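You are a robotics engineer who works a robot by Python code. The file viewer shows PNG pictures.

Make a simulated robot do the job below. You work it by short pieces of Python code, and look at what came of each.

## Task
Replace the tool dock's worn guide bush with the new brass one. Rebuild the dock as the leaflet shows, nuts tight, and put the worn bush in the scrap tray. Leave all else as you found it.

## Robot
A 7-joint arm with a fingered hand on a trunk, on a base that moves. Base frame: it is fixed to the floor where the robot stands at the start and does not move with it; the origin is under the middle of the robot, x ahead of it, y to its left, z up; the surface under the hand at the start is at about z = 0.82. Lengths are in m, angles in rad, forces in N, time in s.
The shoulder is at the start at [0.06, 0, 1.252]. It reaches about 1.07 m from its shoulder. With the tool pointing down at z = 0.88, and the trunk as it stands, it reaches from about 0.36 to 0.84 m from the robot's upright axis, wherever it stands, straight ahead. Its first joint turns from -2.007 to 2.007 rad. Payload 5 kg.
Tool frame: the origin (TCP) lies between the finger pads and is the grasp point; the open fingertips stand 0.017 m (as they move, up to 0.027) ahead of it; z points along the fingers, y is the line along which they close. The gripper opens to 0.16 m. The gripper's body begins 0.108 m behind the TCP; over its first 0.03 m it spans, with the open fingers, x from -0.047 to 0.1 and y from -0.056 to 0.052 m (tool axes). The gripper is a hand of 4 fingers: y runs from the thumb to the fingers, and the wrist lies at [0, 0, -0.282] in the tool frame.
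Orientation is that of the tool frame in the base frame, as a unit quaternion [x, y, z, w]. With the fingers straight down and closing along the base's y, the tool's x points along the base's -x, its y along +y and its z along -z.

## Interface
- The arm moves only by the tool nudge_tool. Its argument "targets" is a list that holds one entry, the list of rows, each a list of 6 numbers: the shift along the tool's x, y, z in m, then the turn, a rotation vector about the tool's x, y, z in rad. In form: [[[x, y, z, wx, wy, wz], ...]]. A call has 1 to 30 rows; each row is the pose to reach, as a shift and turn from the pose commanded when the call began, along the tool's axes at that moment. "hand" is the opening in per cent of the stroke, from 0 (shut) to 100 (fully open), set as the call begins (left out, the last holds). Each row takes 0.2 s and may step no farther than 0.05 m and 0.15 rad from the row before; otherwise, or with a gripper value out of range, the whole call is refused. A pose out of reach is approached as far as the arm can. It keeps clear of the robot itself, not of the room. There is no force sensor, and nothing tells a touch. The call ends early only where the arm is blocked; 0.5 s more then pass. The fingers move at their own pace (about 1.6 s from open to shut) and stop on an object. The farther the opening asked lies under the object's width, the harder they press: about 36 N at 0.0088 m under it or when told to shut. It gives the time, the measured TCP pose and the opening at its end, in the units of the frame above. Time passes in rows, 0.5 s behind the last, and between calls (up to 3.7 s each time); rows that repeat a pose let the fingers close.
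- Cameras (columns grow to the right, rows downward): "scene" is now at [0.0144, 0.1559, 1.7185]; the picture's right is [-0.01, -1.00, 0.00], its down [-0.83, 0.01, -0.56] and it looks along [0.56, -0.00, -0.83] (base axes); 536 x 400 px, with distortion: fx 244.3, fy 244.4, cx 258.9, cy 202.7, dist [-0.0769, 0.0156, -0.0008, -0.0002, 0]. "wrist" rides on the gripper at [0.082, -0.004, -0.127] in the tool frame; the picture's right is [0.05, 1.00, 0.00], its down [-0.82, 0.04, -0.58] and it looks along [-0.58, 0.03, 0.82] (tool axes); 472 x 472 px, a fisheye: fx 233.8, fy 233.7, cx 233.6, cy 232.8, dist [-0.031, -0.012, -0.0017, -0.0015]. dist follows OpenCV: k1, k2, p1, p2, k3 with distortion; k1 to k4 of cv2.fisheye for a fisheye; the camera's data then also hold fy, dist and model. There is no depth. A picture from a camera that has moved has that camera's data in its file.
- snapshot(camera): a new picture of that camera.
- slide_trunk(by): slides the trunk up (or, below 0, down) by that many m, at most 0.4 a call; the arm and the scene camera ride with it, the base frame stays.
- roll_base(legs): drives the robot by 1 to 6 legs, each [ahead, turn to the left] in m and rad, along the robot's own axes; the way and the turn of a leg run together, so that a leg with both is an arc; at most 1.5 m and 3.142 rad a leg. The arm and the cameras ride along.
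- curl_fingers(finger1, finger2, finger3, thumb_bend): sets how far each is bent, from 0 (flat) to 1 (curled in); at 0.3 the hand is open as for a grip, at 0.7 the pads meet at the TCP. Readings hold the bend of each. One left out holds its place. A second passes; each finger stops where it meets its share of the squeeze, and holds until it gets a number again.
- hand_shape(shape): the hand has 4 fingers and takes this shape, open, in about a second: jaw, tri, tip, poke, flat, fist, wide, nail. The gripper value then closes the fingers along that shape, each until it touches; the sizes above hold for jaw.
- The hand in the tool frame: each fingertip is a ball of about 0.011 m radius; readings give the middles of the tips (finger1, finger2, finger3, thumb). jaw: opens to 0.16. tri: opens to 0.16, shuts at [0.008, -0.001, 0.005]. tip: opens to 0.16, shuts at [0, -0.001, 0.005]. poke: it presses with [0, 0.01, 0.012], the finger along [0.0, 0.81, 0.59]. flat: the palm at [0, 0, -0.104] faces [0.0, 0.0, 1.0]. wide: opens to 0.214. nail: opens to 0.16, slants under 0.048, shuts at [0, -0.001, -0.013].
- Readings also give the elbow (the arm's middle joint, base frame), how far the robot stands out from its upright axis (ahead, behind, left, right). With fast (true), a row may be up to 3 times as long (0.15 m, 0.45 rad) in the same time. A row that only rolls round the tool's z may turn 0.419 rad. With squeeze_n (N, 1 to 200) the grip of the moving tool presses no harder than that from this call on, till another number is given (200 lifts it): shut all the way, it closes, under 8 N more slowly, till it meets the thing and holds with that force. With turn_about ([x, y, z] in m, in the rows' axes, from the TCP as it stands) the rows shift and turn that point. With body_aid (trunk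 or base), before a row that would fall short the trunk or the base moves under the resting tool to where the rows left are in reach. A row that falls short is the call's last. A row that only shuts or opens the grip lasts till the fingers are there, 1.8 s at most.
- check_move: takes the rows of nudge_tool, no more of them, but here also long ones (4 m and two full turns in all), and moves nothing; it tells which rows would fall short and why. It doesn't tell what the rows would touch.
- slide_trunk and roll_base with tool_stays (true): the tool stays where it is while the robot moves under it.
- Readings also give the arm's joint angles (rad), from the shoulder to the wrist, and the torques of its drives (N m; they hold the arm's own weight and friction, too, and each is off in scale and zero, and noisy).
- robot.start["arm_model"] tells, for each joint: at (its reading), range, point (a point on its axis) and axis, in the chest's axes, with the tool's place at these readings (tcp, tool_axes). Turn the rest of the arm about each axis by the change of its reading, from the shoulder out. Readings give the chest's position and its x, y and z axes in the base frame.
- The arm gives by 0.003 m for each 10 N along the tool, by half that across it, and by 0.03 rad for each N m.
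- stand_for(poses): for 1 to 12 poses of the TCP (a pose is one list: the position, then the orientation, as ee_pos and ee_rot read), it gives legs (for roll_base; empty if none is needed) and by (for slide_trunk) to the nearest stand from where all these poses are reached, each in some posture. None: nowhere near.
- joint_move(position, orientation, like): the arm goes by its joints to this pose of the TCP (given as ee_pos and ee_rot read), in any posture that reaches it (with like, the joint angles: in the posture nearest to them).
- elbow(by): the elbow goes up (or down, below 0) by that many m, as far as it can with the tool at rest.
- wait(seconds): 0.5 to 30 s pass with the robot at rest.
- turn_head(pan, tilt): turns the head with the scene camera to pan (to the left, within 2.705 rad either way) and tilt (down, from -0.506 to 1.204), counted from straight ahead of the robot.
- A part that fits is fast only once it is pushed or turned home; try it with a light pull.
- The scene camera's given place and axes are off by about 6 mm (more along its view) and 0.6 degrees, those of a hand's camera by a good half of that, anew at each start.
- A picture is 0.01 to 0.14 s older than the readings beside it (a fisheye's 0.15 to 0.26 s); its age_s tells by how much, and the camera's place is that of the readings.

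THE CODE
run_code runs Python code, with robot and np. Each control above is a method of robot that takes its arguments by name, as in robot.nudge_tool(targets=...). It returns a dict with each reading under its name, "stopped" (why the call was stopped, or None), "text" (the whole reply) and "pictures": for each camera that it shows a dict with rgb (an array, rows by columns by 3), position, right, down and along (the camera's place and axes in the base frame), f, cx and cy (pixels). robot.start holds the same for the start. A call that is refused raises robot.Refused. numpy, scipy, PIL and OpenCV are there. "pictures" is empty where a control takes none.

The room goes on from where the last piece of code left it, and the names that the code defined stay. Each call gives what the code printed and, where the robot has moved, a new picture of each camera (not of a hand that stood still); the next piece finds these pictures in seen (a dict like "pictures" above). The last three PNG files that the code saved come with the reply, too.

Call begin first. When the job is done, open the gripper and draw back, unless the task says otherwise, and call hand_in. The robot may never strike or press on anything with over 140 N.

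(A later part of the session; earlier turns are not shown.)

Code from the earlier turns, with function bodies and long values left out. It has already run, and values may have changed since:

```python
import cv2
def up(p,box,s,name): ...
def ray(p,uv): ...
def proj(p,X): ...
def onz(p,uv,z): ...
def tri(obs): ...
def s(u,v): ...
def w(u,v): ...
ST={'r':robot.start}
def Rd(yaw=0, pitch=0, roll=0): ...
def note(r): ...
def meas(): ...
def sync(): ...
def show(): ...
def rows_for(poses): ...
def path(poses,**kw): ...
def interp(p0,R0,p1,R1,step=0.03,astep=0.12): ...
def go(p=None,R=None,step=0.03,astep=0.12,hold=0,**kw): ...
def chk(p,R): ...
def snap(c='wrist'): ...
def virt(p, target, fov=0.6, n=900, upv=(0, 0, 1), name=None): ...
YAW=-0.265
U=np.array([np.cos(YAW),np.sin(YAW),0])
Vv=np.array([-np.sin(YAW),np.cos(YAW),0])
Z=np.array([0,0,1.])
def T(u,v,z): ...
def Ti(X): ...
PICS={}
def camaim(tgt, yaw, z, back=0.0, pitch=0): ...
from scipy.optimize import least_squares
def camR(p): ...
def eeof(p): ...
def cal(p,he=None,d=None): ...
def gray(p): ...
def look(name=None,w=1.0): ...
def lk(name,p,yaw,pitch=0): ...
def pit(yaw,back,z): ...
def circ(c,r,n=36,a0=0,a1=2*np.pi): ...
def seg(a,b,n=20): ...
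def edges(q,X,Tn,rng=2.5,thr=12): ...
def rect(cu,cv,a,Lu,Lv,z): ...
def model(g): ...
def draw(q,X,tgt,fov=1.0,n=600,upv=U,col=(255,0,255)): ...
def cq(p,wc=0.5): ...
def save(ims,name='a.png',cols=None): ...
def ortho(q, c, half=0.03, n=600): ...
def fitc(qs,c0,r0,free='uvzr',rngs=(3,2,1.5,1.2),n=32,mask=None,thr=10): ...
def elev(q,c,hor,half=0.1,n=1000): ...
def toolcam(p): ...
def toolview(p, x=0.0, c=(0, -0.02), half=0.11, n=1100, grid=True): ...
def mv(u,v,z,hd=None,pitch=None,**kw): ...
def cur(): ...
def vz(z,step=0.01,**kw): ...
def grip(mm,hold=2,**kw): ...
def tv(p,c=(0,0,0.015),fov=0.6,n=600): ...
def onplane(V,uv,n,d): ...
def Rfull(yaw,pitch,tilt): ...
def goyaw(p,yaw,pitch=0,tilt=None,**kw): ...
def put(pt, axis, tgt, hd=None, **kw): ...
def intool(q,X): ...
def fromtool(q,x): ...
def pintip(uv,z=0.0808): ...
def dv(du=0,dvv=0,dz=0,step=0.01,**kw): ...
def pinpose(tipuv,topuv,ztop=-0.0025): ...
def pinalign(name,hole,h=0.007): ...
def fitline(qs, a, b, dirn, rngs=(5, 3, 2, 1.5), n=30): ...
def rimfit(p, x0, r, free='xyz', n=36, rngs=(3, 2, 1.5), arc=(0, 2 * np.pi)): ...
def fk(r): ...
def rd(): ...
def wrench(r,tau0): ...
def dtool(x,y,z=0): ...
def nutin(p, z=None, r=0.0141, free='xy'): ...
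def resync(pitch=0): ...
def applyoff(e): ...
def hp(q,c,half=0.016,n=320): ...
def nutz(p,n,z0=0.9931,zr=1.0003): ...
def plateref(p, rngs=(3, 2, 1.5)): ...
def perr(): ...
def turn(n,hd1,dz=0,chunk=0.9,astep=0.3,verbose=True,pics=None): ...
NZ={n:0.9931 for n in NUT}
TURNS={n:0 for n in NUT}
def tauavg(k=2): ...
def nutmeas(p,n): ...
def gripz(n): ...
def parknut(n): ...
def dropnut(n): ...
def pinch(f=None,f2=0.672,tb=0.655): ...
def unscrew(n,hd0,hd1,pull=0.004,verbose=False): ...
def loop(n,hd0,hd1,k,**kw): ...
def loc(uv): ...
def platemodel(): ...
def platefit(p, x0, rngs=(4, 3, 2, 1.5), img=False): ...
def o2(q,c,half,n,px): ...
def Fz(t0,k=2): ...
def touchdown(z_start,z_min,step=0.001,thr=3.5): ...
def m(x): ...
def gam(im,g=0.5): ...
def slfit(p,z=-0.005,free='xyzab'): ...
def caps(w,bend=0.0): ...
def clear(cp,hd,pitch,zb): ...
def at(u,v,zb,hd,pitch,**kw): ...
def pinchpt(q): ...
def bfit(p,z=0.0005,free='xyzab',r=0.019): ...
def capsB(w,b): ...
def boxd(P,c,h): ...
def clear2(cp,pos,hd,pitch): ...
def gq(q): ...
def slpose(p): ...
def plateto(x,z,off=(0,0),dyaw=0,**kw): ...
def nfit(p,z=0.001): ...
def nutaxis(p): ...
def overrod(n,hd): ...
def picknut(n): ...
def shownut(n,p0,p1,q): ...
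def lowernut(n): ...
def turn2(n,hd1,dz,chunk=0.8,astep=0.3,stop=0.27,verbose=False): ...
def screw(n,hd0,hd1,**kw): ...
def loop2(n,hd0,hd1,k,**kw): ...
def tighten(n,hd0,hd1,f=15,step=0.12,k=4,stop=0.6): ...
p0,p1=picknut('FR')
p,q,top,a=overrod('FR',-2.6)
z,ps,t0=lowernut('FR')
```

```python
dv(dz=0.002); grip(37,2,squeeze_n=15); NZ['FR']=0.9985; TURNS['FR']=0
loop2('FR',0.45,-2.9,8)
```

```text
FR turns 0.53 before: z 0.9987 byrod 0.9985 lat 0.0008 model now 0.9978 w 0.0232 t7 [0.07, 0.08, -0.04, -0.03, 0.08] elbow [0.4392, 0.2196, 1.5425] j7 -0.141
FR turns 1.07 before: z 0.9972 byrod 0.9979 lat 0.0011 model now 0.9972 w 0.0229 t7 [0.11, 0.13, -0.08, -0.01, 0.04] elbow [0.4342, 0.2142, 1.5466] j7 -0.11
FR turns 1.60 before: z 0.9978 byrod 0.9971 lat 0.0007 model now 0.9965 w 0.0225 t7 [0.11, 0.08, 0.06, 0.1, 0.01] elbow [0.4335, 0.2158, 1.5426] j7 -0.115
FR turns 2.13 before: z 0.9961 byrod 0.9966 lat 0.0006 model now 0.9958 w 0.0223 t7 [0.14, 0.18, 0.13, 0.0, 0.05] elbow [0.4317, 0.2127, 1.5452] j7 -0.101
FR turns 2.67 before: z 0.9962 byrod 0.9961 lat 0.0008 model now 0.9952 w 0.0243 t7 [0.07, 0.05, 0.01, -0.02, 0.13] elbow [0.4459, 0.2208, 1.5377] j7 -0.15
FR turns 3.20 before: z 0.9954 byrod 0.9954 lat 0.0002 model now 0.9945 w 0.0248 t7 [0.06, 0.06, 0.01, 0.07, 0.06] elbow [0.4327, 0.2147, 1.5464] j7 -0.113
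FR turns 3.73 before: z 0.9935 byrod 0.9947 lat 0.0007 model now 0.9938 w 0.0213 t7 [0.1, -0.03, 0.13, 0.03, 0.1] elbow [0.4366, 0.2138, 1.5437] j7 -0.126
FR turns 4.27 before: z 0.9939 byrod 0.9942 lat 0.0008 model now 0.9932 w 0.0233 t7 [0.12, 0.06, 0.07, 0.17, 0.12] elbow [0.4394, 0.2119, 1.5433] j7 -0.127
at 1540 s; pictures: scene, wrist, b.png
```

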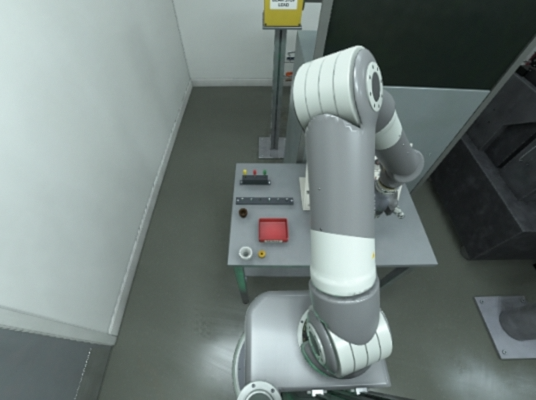

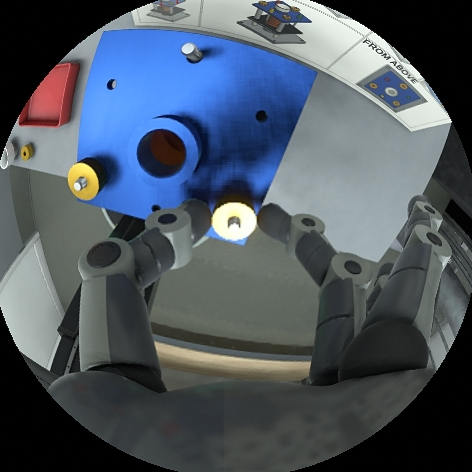

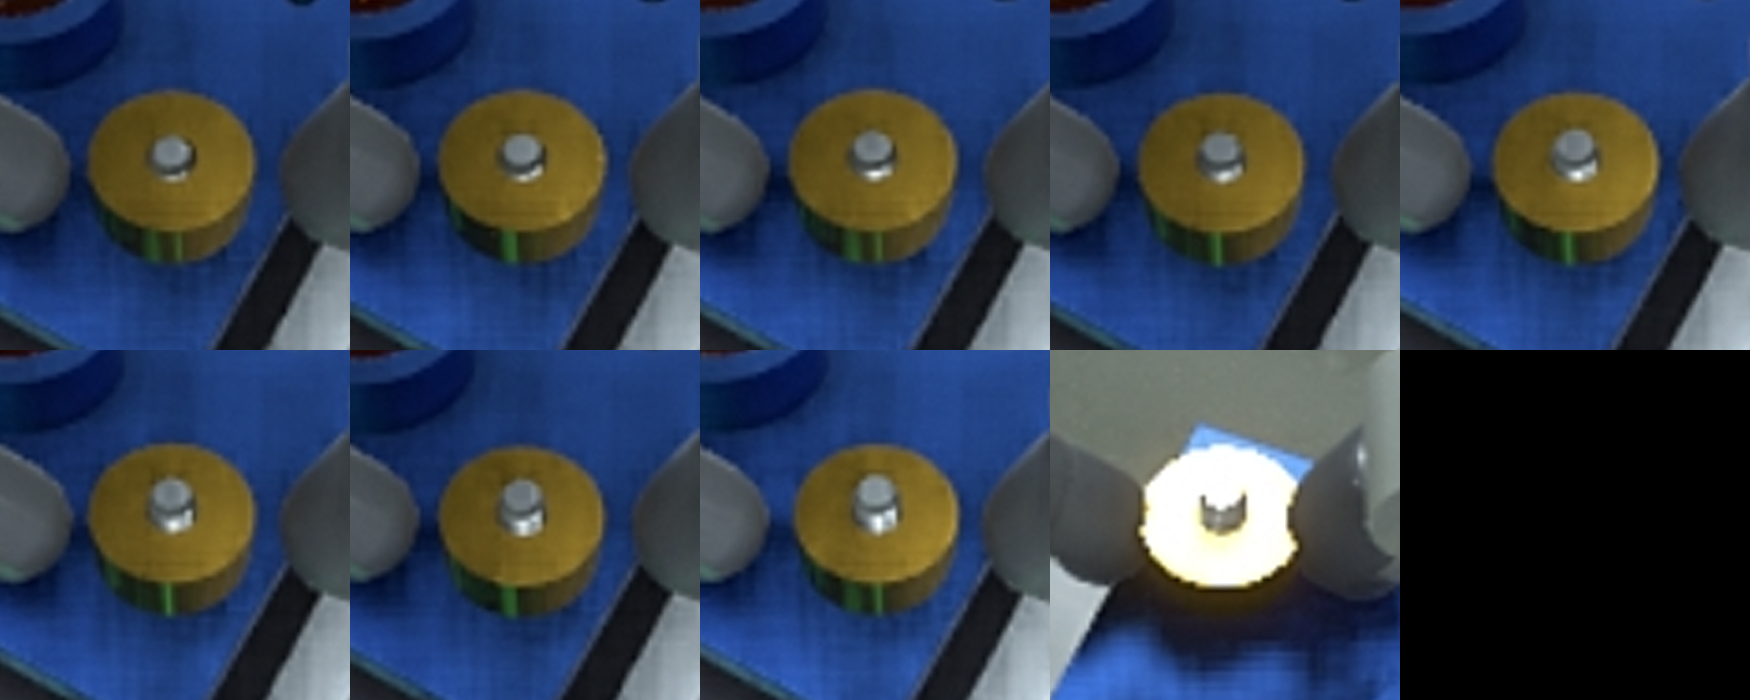

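```python
tighten('FR',-1.7,-2.9,f=26,step=0.12,k=5,stop=0.46)
```

```text
before: byrod 0.9935 [-0.      0.0006  0.0011]
 w 0.0212 t7 zero 0.07
   hd -1.82 t7 first 0.19 mean 0.12 F [-1.2 -0.1 -3.9] err [ 0.7 -0.7  0.1] yawerr 0.007 w 0.0211
   hd -1.94 t7 first 0.20 mean 0.19 F [-1.   0.1 -5.7] err [ 0.6 -0.7 -0.1] yawerr 0.006 w 0.0208
   hd -2.06 t7 first 0.21 mean 0.16 F [-0.4  0.3 -7.1] err [ 0.5 -0.7 -0.2] yawerr 0.009 w 0.0208
   hd -2.18 t7 first 0.01 mean 0.16 F [-0.4  0.7 -7. ] err [ 0.4 -0.7 -0.2] yawerr -0.001 w 0.0208
   hd -2.30 t7 first 0.25 mean 0.14 F [-1.1  0.2 -6.8] err [ 0.3 -0.7 -0.1] yawerr 0.001 w 0.021
   hd -2.42 t7 first 0.15 mean 0.17 F [-1.3  0.6 -5.1] err [ 0.1 -0.7 -0.1] yawerr 0.006 w 0.021
   hd -2.54 t7 first 0.31 mean 0.16 F [-0.8  0.7 -6.8] err [-0.  -0.7 -0.1] yawerr 0.005 w 0.021
   hd -2.66 t7 first 0.15 mean 0.21 F [-1.5  1.3 -7.5] err [-0.1 -0.6 -0.1] yawerr 0.004 w 0.021
   hd -2.78 t7 first 0.18 mean 0.19 F [-1.   0.8 -7.7] err [-0.2 -0.6 -0.1] yawerr 0.007 w 0.0208
   hd -2.90 t7 first 0.17 mean 0.20 F [-1.9  1.5 -7.2] err [-0.3 -0.5 -0.1] yawerr 0.003 w 0.0208
after: byrod 0.9945
at 1579 s; pictures: scene, wrist, b.png
```

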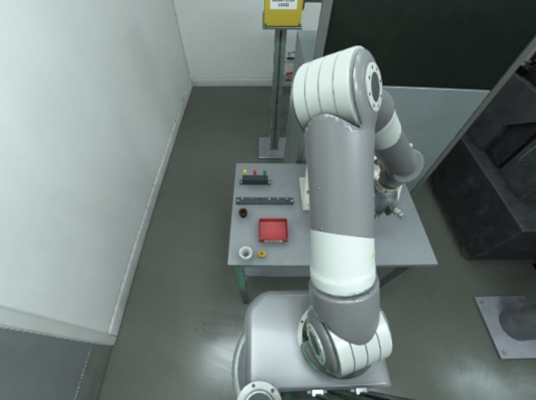

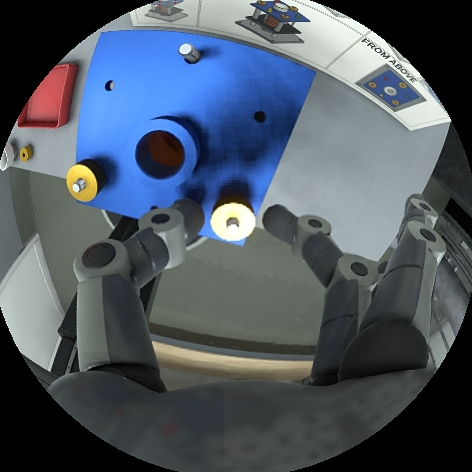

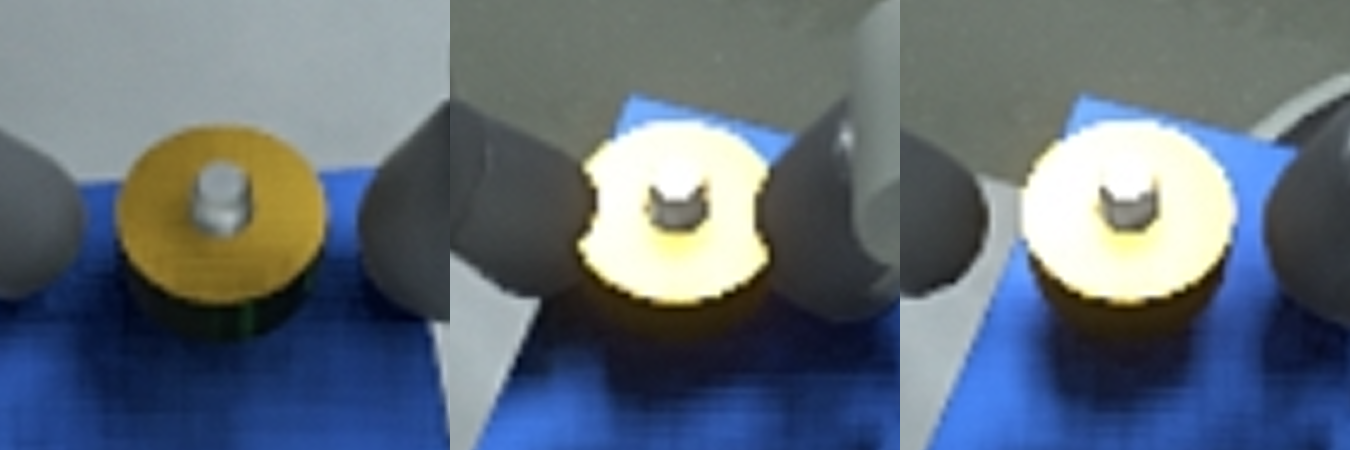

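```python
tighten('FR',-1.7,-2.9,f=26,step=0.12,k=5,stop=0.46)
```

```text
before: byrod 0.9933 [-0.0001  0.0001  0.0011]
 w 0.0231 t7 zero 0.07
   hd -1.82 t7 first 0.14 mean 0.05 F [ 0.2  0.8 -5.6] err [ 0.9 -0.7  0.7] yawerr -0.005 w 0.0229
   hd -1.94 t7 first 0.09 mean 0.14 F [ 0.2  0.5 -3.2] err [ 0.8 -0.6  0.4] yawerr 0.006 w 0.0221
   hd -2.06 t7 first 0.15 mean 0.18 F [-0.5  0.3 -3.7] err [ 0.7 -0.6  0.3] yawerr 0.007 w 0.0221
   hd -2.18 t7 first 0.29 mean 0.20 F [-0.9  1.3 -3.8] err [ 0.3 -0.7  0.3] yawerr 0.010 w 0.0219
   hd -2.30 t7 first 0.19 mean 0.18 F [-0.6  0.3 -4.4] err [ 0.4 -0.8  0.3] yawerr 0.006 w 0.0222
   hd -2.42 t7 first 0.21 mean 0.23 F [-1.  -0.  -3.5] err [ 0.3 -0.8  0.3] yawerr 0.008 w 0.0222
   hd -2.54 t7 first 0.18 mean 0.26 F [-1.1 -0.2 -4.1] err [ 0.4 -0.8  0.3] yawerr 0.003 w 0.0222
   hd -2.66 t7 first 0.36 mean 0.30 F [-1.4  0.5 -4.1] err [ 0.3 -0.8  0.3] yawerr 0.014 w 0.0222
   hd -2.78 t7 first 0.29 mean 0.28 F [-1.6  0.8 -4.1] err [ 0.1 -0.8  0.3] yawerr 0.009 w 0.0223
   hd -2.90 t7 first 0.36 mean 0.33 F [-4.4 -0.5 -5. ] err [-0.1 -0.8  0.3] yawerr 0.011 w 0.0223
after: byrod 0.9945
at 1618 s; pictures: scene, wrist, b.png
```

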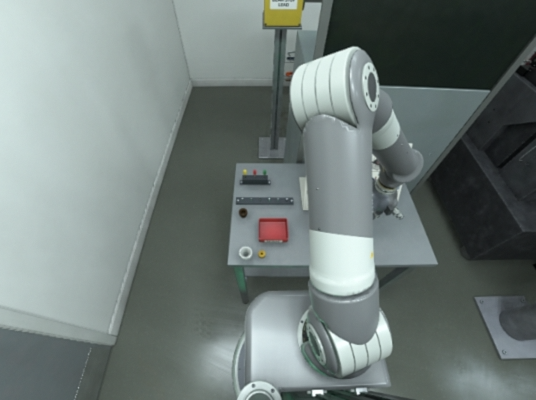

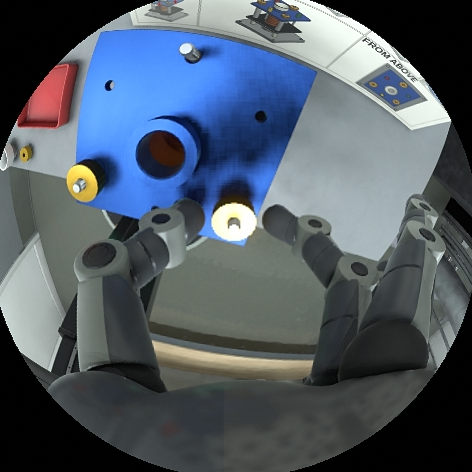

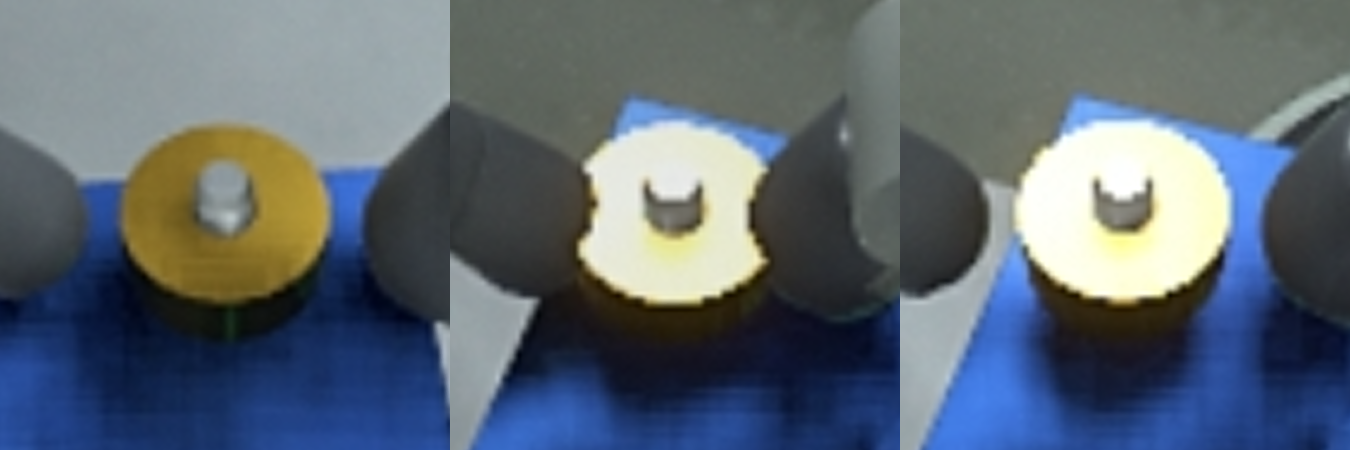

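```python
import inspect
print(cur())
```

```text
[-0.0361 -0.0541  0.9942]
at 1618 s; pictures: none, as the robot has not moved
```

```python
tighten('FR',-1.7,-2.9,f=26,step=0.12,k=5,stop=0.46)
```

```text
before: byrod 0.9932 [0.0005 0.0006 0.0011]
 w 0.0235 t7 zero 0.07
   hd -1.82 t7 first 0.07 mean 0.06 F [ 0.7  1.  -0.3] err [ 0.1 -1.2 -0.2] yawerr 0.002 w 0.0227
   hd -1.94 t7 first 0.13 mean 0.17 F [-0.1  0.1 -1.3] err [ 0.2 -0.9 -0.2] yawerr -0.000 w 0.0222
   hd -2.06 t7 first 0.28 mean 0.28 F [-0.4  0.2  0.2] err [ 0.4 -1.  -0.2] yawerr 0.002 w 0.0218
   hd -2.18 t7 first 0.43 mean 0.38 F [-0.1  0.5 -0.2] err [ 0.4 -1.1 -0.2] yawerr 0.008 w 0.0219
   hd -2.30 t7 first 0.34 mean 0.35 F [-0.4 -0.1 -0.9] err [ 0.4 -1.1 -0.2] yawerr 0.007 w 0.0223
   hd -2.42 t7 first 0.32 mean 0.32 F [-0.6  0.2 -0.4] err [ 0.3 -1.  -0.1] yawerr 0.012 w 0.0223
   hd -2.54 t7 first 0.46 mean 0.41 F [-1.3 -0.5 -1.3] err [ 0.4 -0.3 -0.9] yawerr 0.011 w 0.022
   hd -2.66 t7 first 0.38 mean 0.38 F [-1.7  0.2 -2.3] err [ 0.4 -0.2 -0.9] yawerr 0.014 w 0.022
   hd -2.78 t7 first 0.41 mean 0.44 F [-1.5 -0.5 -2. ] err [ 0.3 -0.2 -0.9] yawerr 0.011 w 0.022
   hd -2.90 t7 first 0.42 mean 0.47 F [-2.4 -0.4 -3. ] err [ 0.4 -0.1 -0.9] yawerr 0.013 w 0.0221
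after: byrod 0.9941
at 1656 s; pictures: scene, wrist, b.png
```

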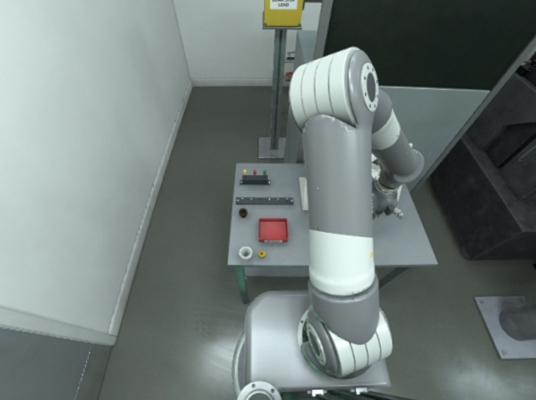

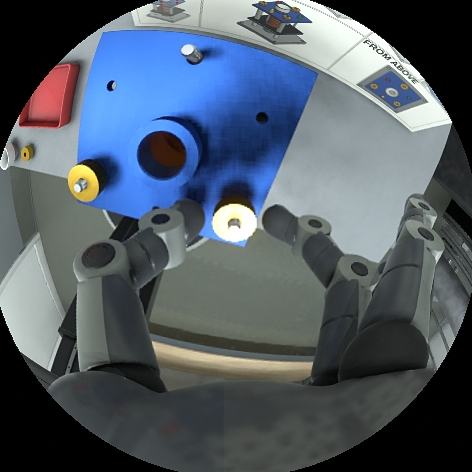

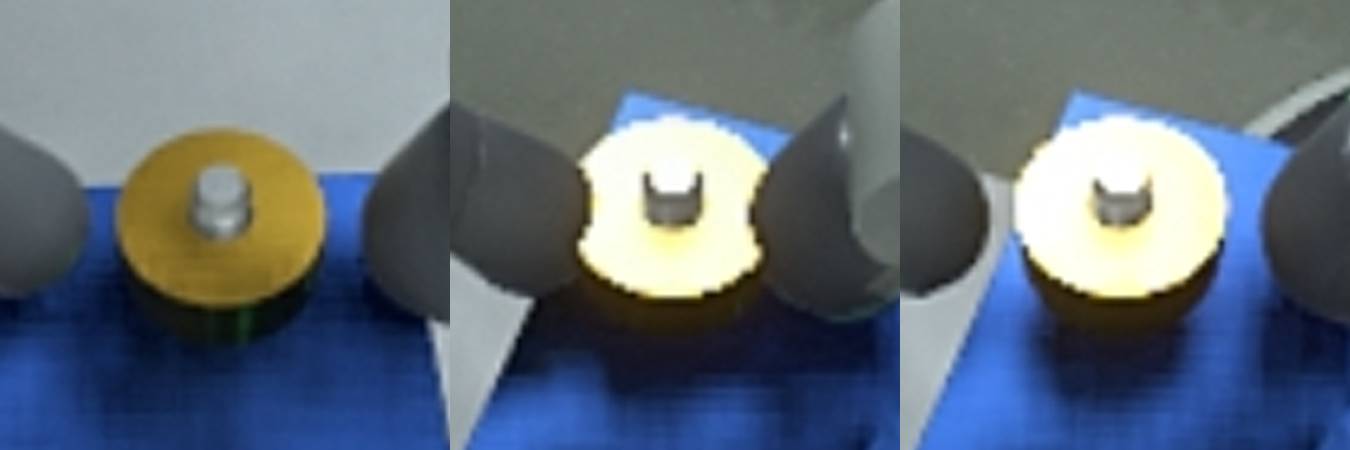

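```python
vz(1.02,0.01); grip(38); p0,p1=picknut('B'); save([tv(x,(0,0,0.01),0.5,500)['rgb'] for x in (p0,p1)]); rd()
```

```text
(array([-0.0925,  0.3078,  0.8385,  0.0141]), 0.12, 32) [ 0.0029 -0.0008]
(array([ 0.0009,  0.0011,  0.0001, -0.0047,  0.0132,  0.0141]), 0.07, 36)
w 0.0233
(array([ 0.0002,  0.0001,  0.001 ,  0.0106, -0.0095,  0.0141]), 0.08, 29)
  t 1673.0 w 0.1289 bend [0.09, 0.65, 0.03, 0.64] tips [[0.0296, 0.1166, -0.0085], [0.0001, 0.0204, 0.0061], [-0.0298, 0.1225, -0.0142], [0.0, -0.0233, 0.0036]] tau [-0.06, -14.68, -11.89, -5.01, -0.04, 0.25, 0.16]
at 1673 s; pictures: scene, wrist, a.png
```

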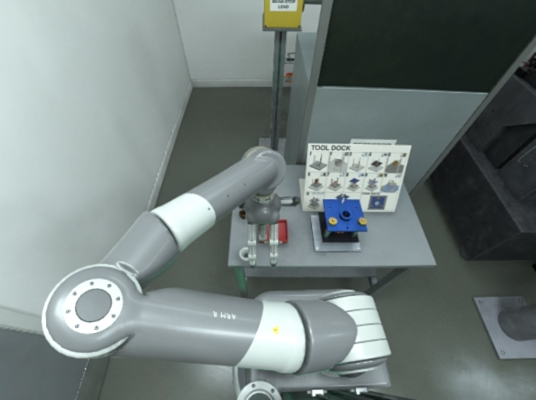

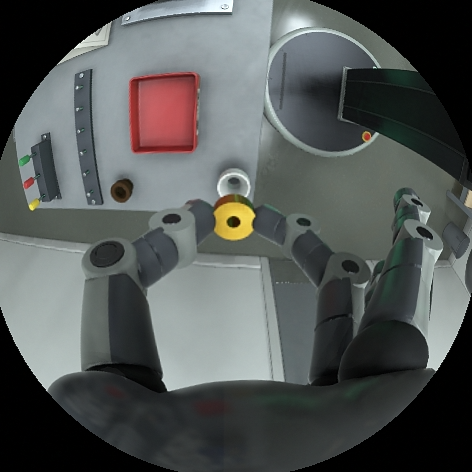

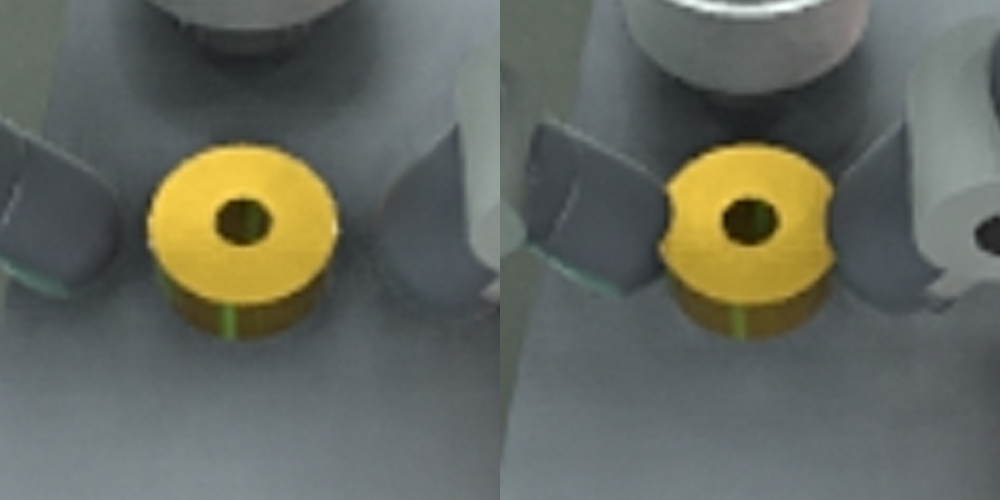

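```python
p,q,top,a=overrod('B',-3.9); shownut('B',p1,p,q)
```

```text
in hand (array([ 0.0254, -0.0031, -0.0389, -0.013 ,  0.4642,  0.0141]), 0.1, 14)
in hand (array([ 0.0202, -0.0002, -0.0326, -0.0778,  0.3485,  0.0141]), 0.08, 14)
hole (array([ 0.0568, -0.0019,  0.9751,  0.0051]), 0.35, 18) nut foot [0.0479 0.0022 1.0091] axis [-0.109   0.0625 -0.9921]
  t 1680.0 w 0.1303 bend [0.0, 0.72, 0.0, 0.66] tips [[0.0308, 0.1267, -0.0162], [-0.0003, 0.0079, 0.0009], [-0.0291, 0.1269, -0.0161], [-0.0005, -0.0149, 0.0006]] tau [-1.1, -24.12, -11.45, -5.88, -0.32, 0.75, 0.14]
at 1680 s; pictures: scene, wrist, a.png
```

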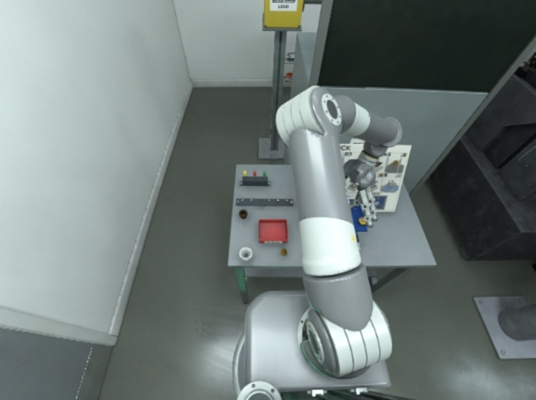

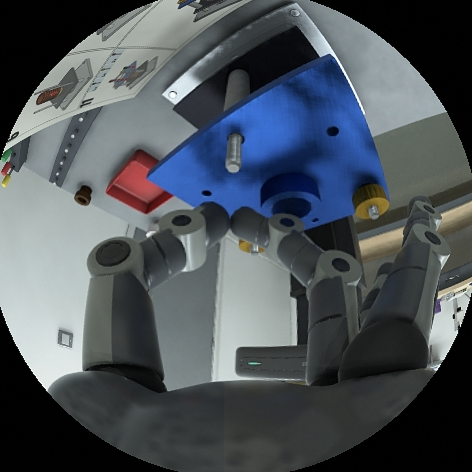

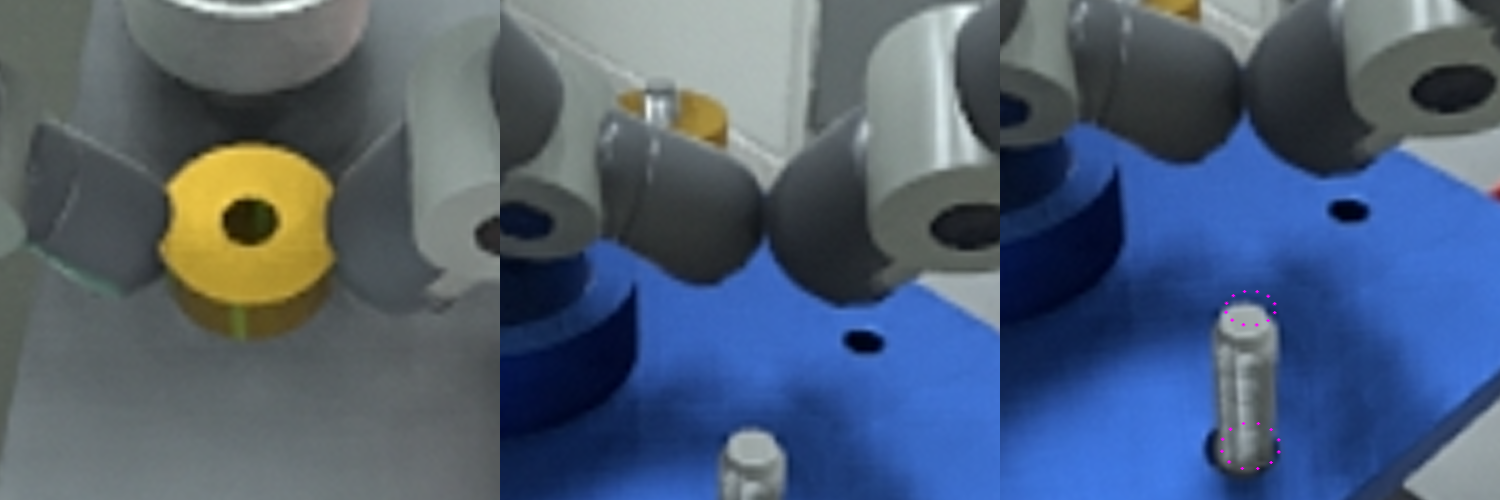

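```python
print(cur(), ST['yaw']-YAW, ST['R'].apply([0,0,1]))
s=seen['scene']
from PIL import Image
im=Image.fromarray(s['rgb'][215:275,230:330]).resize((1000,600),Image.BICUBIC); im.save('c.png')
dv(dz=0.05,step=0.015)
c=cur(); mv(c[0],c[1],1.08,ST['yaw']-YAW,0.0,astep=0.1,tilt=[0,0,0]); print(cur(), ST['R'].apply([0,0,1]))
grip(38)
```

```text
[0.027  0.024  1.0065] -3.9 [-0.2223  0.3888 -0.8941]
[0.027 0.024 1.08 ] [ 0.  0. -1.]
at 1685 s; pictures: scene, wrist, c.png
```

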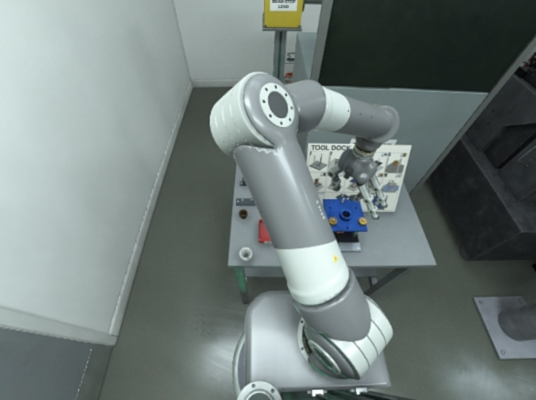

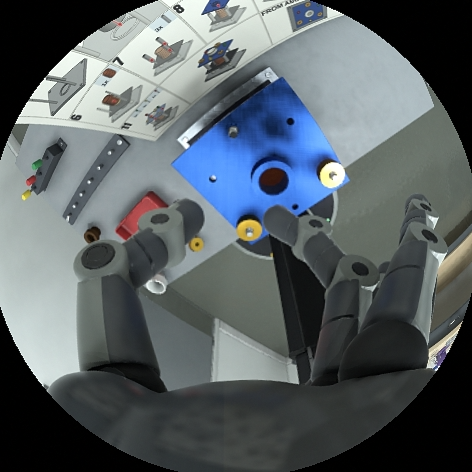

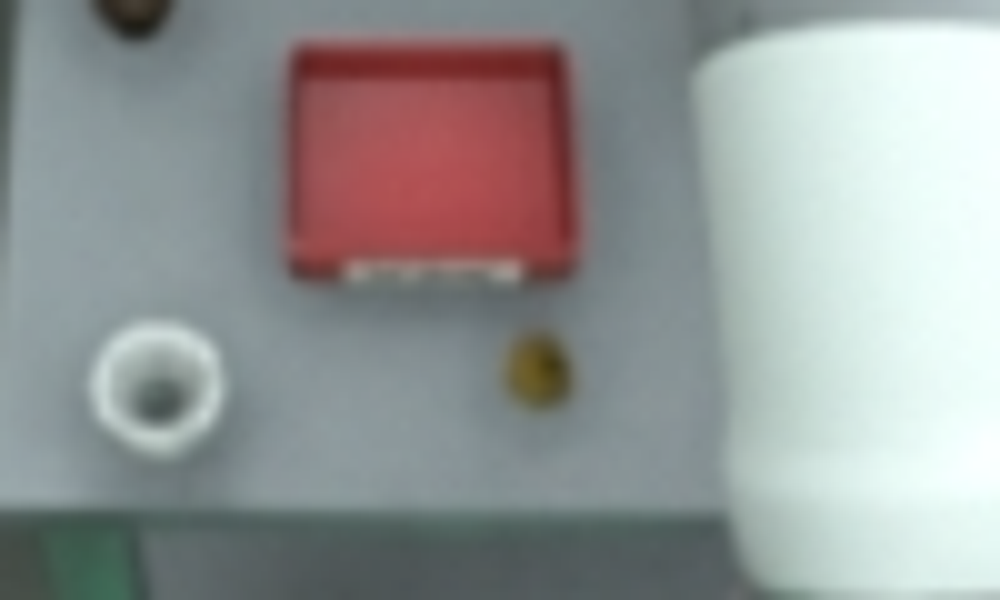

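```python
mv(-0.085,0.22,1.08,-4.71,astep=0.14); vz(0.93,0.03); p=look('nutB2',0.7); q=cq(p)
save([draw(q,np.vstack([circ(T(-0.085,0.22,0.8385),0.0141,24)[0]]),T(-0.085,0.22,0.8385),0.7,700)])
```

```text
at 1689 s; pictures: scene, wrist, a.png
```

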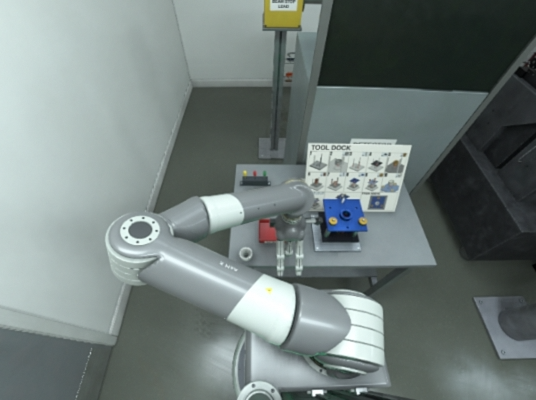

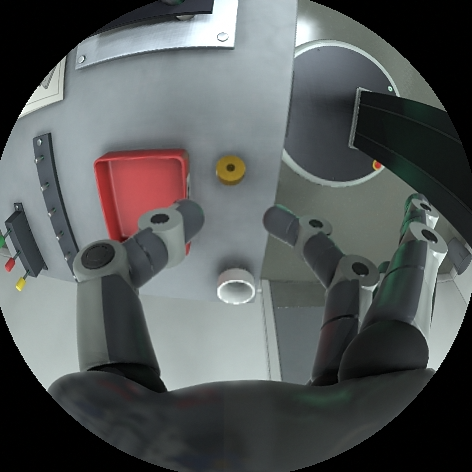

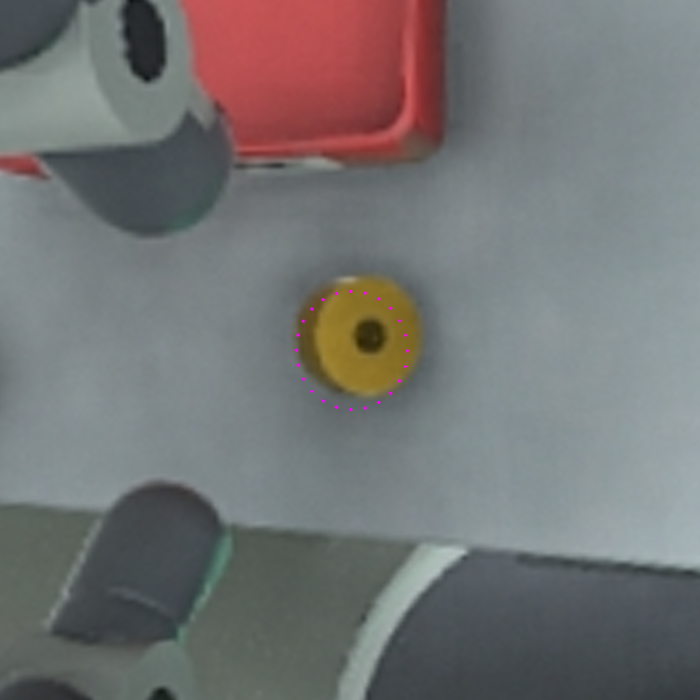

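```python
f=fitc([q],(-0.0815,0.2155,0.8385),0.0141,'uv',rngs=(4,3,2,1.5)); print(f); rd()
mv(*f[0][:2],0.93); vz(0.865,0.02); p=look(None,0.7); q=cq(p)
f=fitc([q],f[0][:3],0.0141,'uv'); d=f[0][:2]-fromtool(q,(0,0,0.0265))[:2]; print(f,d)
save([tv(p,(0,0,0.02),0.7,600)['rgb']]); rd()
```

```text
(array([-0.0815,  0.2151,  0.8385,  0.0141]), 0.39, 30)
  t 1689.2 w 0.0388 bend [0.02, 0.61, 0.01, 0.6] tips [[0.03, 0.1235, -0.0153], [0.0003, 0.0292, 0.0065], [-0.0299, 0.1253, -0.0153], [-0.0001, -0.0312, 0.0036]] tau [-0.74, -15.79, -11.46, -0.91, -0.09, 0.3, 0.12]
(array([-0.0823,  0.2149,  0.8385,  0.0141]), 0.22, 27) [-0.0007 -0.0003]
  t 1691.6 w 0.0388 bend [0.02, 0.61, 0.01, 0.6] tips [[0.03, 0.1235, -0.0153], [0.0003, 0.0292, 0.0065], [-0.0299, 0.1253, -0.0153], [-0.0001, -0.0312, 0.0036]] tau [0.12, -16.97, -11.76, 0.75, -0.17, 0.22, 0.07]
at 1692 s; pictures: scene, wrist, a.png
```

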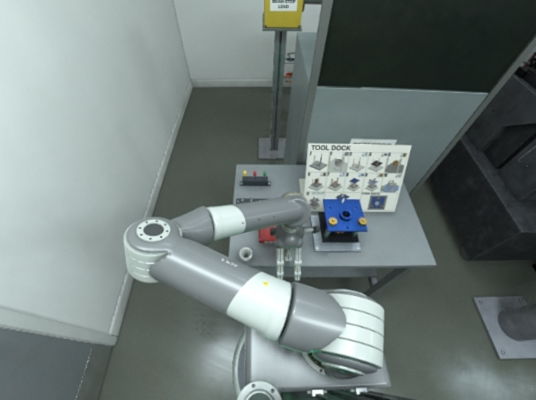

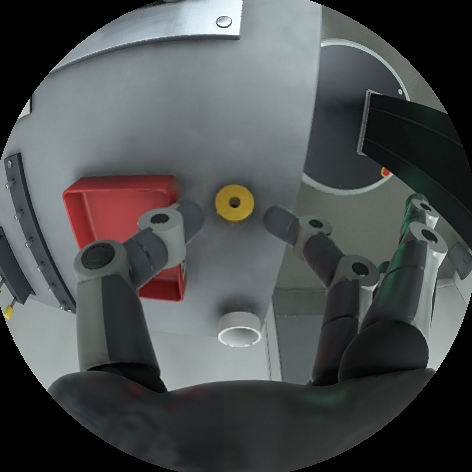

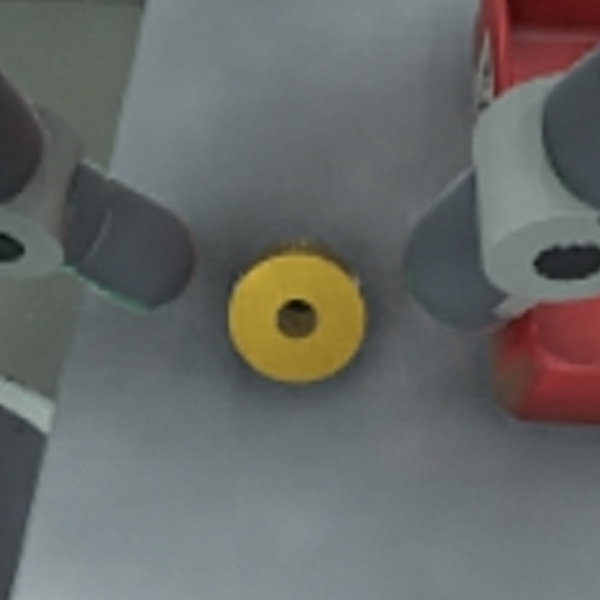

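```python
vz(0.93,0.02)
q0=cq(PICS['nutB2'])
im=ortho(q0,T(-0.03,0.2,0.828),0.2,800).copy()
for k in range(-4,5):
    cv2.line(im,(400+k*100,0),(400+k*100,799),(255,255,0),1); cv2.line(im,(0,400+k*100),(799,400+k*100),(255,255,0),1)
    cv2.putText(im,'v%.2f'%(0.2-k*0.05),(400+k*100+2,790),0,0.45,(255,0,255),1); cv2.putText(im,'u%.2f'%(-0.03-k*0.05),(2,400+k*100-3),0,0.45,(255,0,255),1)
save([im])
```

```text
at 1693 s; pictures: scene, wrist, a.png
```

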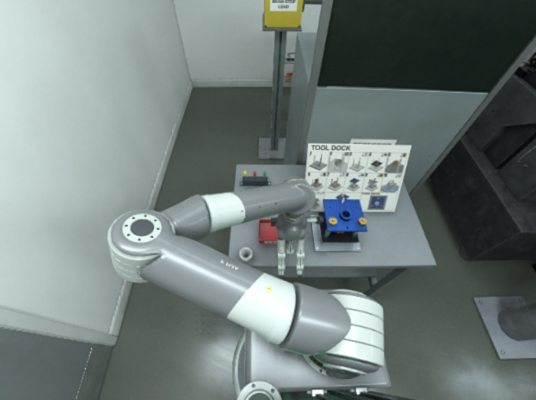

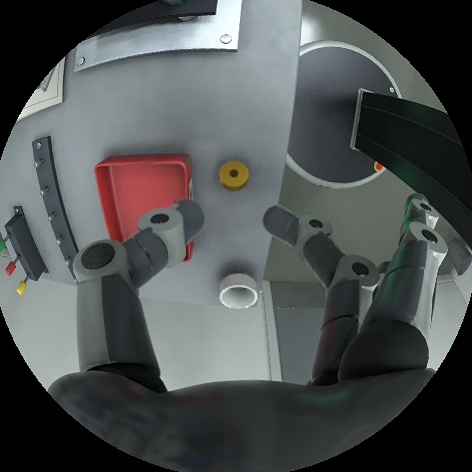

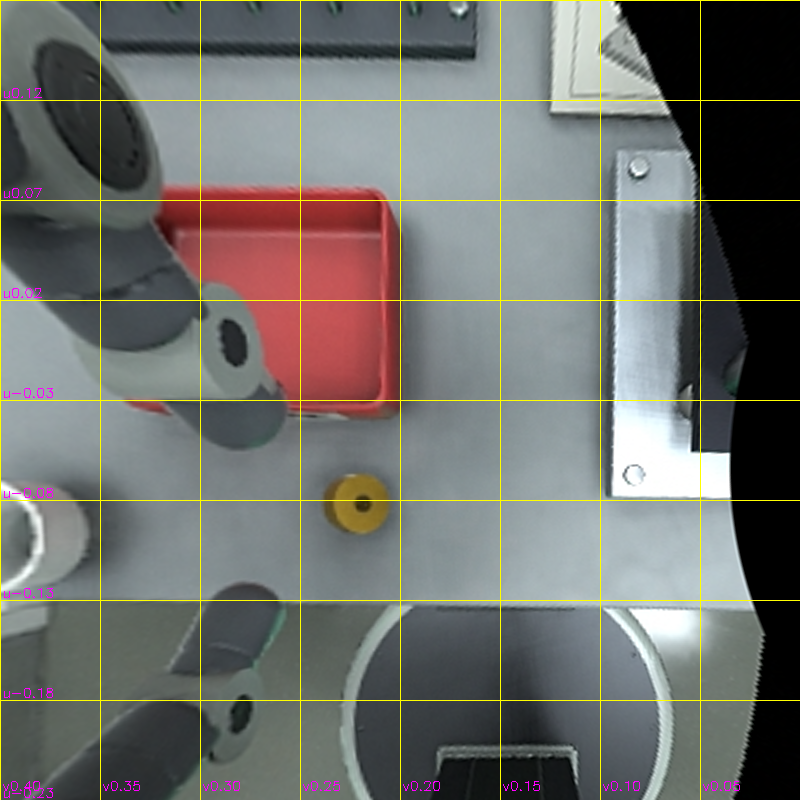

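```python
mv(-0.0825,0.2148,0.95); mv(-0.0825,0.2148,0.95,-3.5,astep=0.3); vz(0.865,0.02); p=look(None,0.7); q=cq(p)
f=fitc([q],(-0.0823,0.2149,0.8385),0.0141,'uv'); d=f[0][:2]-fromtool(q,(0,0,0.0265))[:2]; print(f,d)
assert np.abs(d).max()<0.004
dv(*d); vz(0.845,0.006); p0=look(None,0.6); print(nfit(p0,0.0065))
save([tv(p,(0,0,0.02),0.7,600)['rgb'],tv(p0,(0,0,0.01),0.7,600)['rgb']]); rd()
```

```text
(array([-0.0833,  0.2175,  0.8385,  0.0141]), 0.21, 9) [-0.0004  0.0029]
(array([-0.0003, -0.0027,  0.0087, -0.137 , -0.1721,  0.0141]), 0.34, 25)
  t 1699.0 w 0.0388 bend [0.02, 0.61, 0.01, 0.6] tips [[0.03, 0.1235, -0.0153], [0.0003, 0.0292, 0.0065], [-0.0299, 0.1253, -0.0153], [-0.0001, -0.0312, 0.0036]] tau [-0.45, -17.49, -10.08, 0.74, 0.07, 0.09, 0.12]
at 1699 s; pictures: scene, wrist, a.png
```

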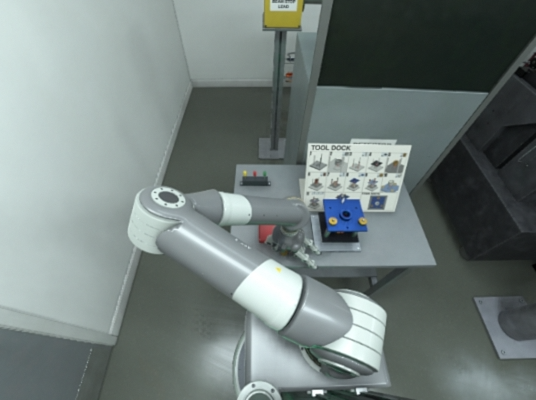

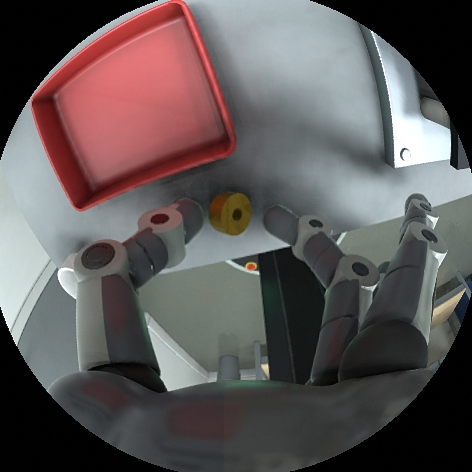

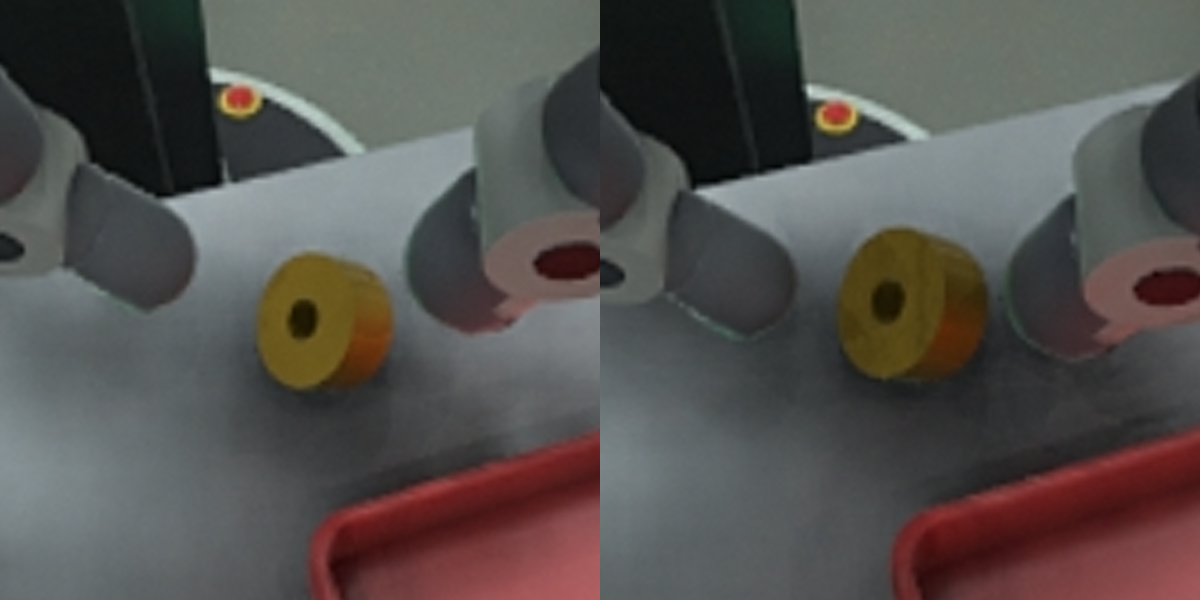

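```python
qa=cq(PICS['nutB2']); qb=q; qc=cq(p0)
def circ3(c,ax,r,n=32):
    ax=ax/np.linalg.norm(ax); e1=np.cross(ax,[0.3,0.9,0.1]); e1/=np.linalg.norm(e1); e2=np.cross(ax,e1); t=np.linspace(0,2*np.pi,n,endpoint=False)
    return c+r*(np.cos(t)[:,None]*e1+np.sin(t)[:,None]*e2), -np.sin(t)[:,None]*e1+np.cos(t)[:,None]*e2
def axv(th,az): return np.sin(th)*(np.cos(az)*U+np.sin(az)*Vv)+np.cos(th)*Z
def fit3(qs,x0,r=0.0141,rngs=(4,3,2,1.5,1.2),thr=6):
    x=np.array(x0,float)
    for rng in rngs:
        X,Tn=circ3(T(*x[:3]),axv(*x[3:5]),r); E=[edges(q,X,Tn,rng,thr) for q in qs]
        def res(y):
            X,_=circ3(T(*y[:3]),axv(*y[3:5]),r)
            return np.concatenate([((proj(q,X[ok])-e[ok])*nn[ok]).sum(1) for q,(e,nn,ok) in zip(qs,E)])
        so=least_squares(res,x,loss='cauchy',f_scale=0.3,x_scale=[.001,.001,.001,.05,.05]); x=so.x
    return x,round(float(np.median(abs(so.fun))),2),len(so.fun)
f3=fit3([qa,qb,qc],(-0.082,0.2145,0.838,0.65,-1.6)); print(f3); x=f3[0]
def nutwire(x,h=0.011):
    a=axv(*x[3:5]); c=T(*x[:3]); return np.vstack([circ3(c,a,0.0141,24)[0],circ3(c-a*h,a,0.0141,24)[0],circ3(c,a,0.004,12)[0]])
save([draw(k,nutwire(x),T(*x[:3]),0.3,500,upv=Z) for k in (qa,qb,qc)])
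```

```text
(array([-0.0816,  0.2151,  0.8384,  0.8329, -1.5666]), 0.21, 91)
at 1699 s; pictures: a.png
```

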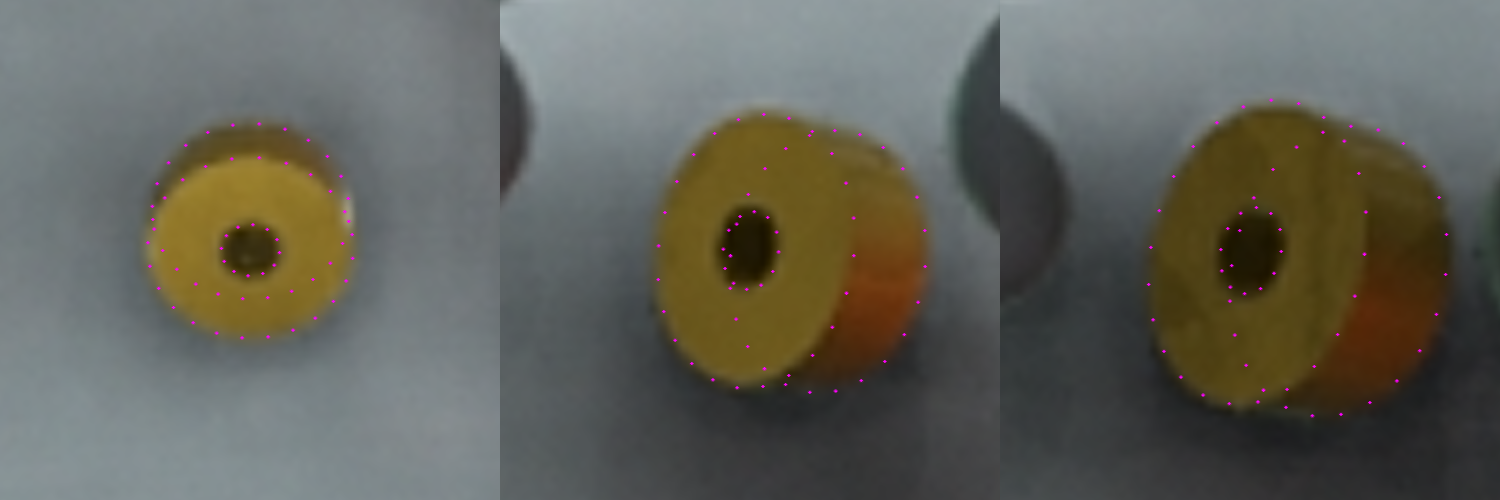

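```python
ft=np.array(ST['r']['fingertips'][1]); b=fromtool(qc,ft); print('ball',b,'tcp',cur()); offb=b-cur()
def ball(u,v,z,**kw): mv(*(np.array([u,v,z])-offb),**kw)
ball(b[0],b[1],0.8505,step=0.006); ball(-0.0816,0.204,0.8505,step=0.005); pa=look(None,0.6); qa2=cq(pa); print(fromtool(qa2,ft),fit3([qa2],x,rngs=(2,1.5)))
save([draw(qa2,np.vstack([nutwire(x),[T(*fromtool(qa2,ft))]]),T(*x[:3]),0.5,600,upv=Z)])
```

```text
ball [-0.0927  0.1905  0.8386] tcp [-0.0829  0.2177  0.845 ]
[-0.0816  0.204   0.85  ] (array([-0.0818,  0.215 ,  0.8381,  0.8398, -1.5869]), 0.11, 25)
at 1702 s; pictures: scene, wrist, a.png
```

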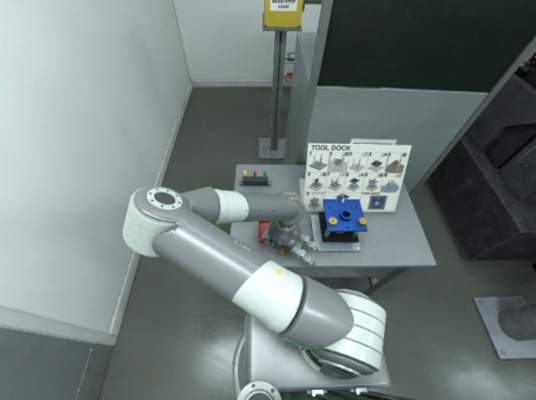

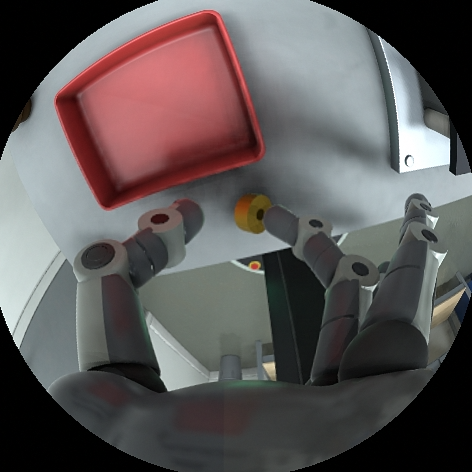

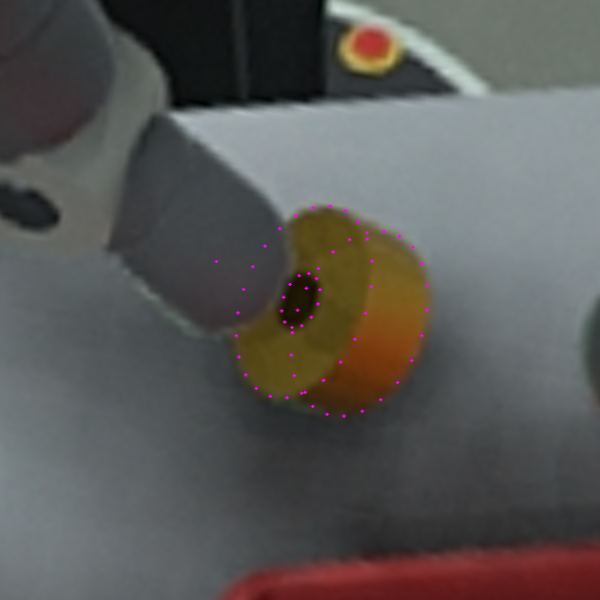

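```python
L=[]
for v in (0.212,0.215,0.218):
    ball(-0.0817,v,0.8505,step=0.001); pk=look(None,0.5); L.append(virt(cq(pk),T(-0.0816,0.222,0.836),0.5,500,upv=Z)['rgb'])
save(L)
```

```text
at 1708 s; pictures: scene, wrist, a.png
```

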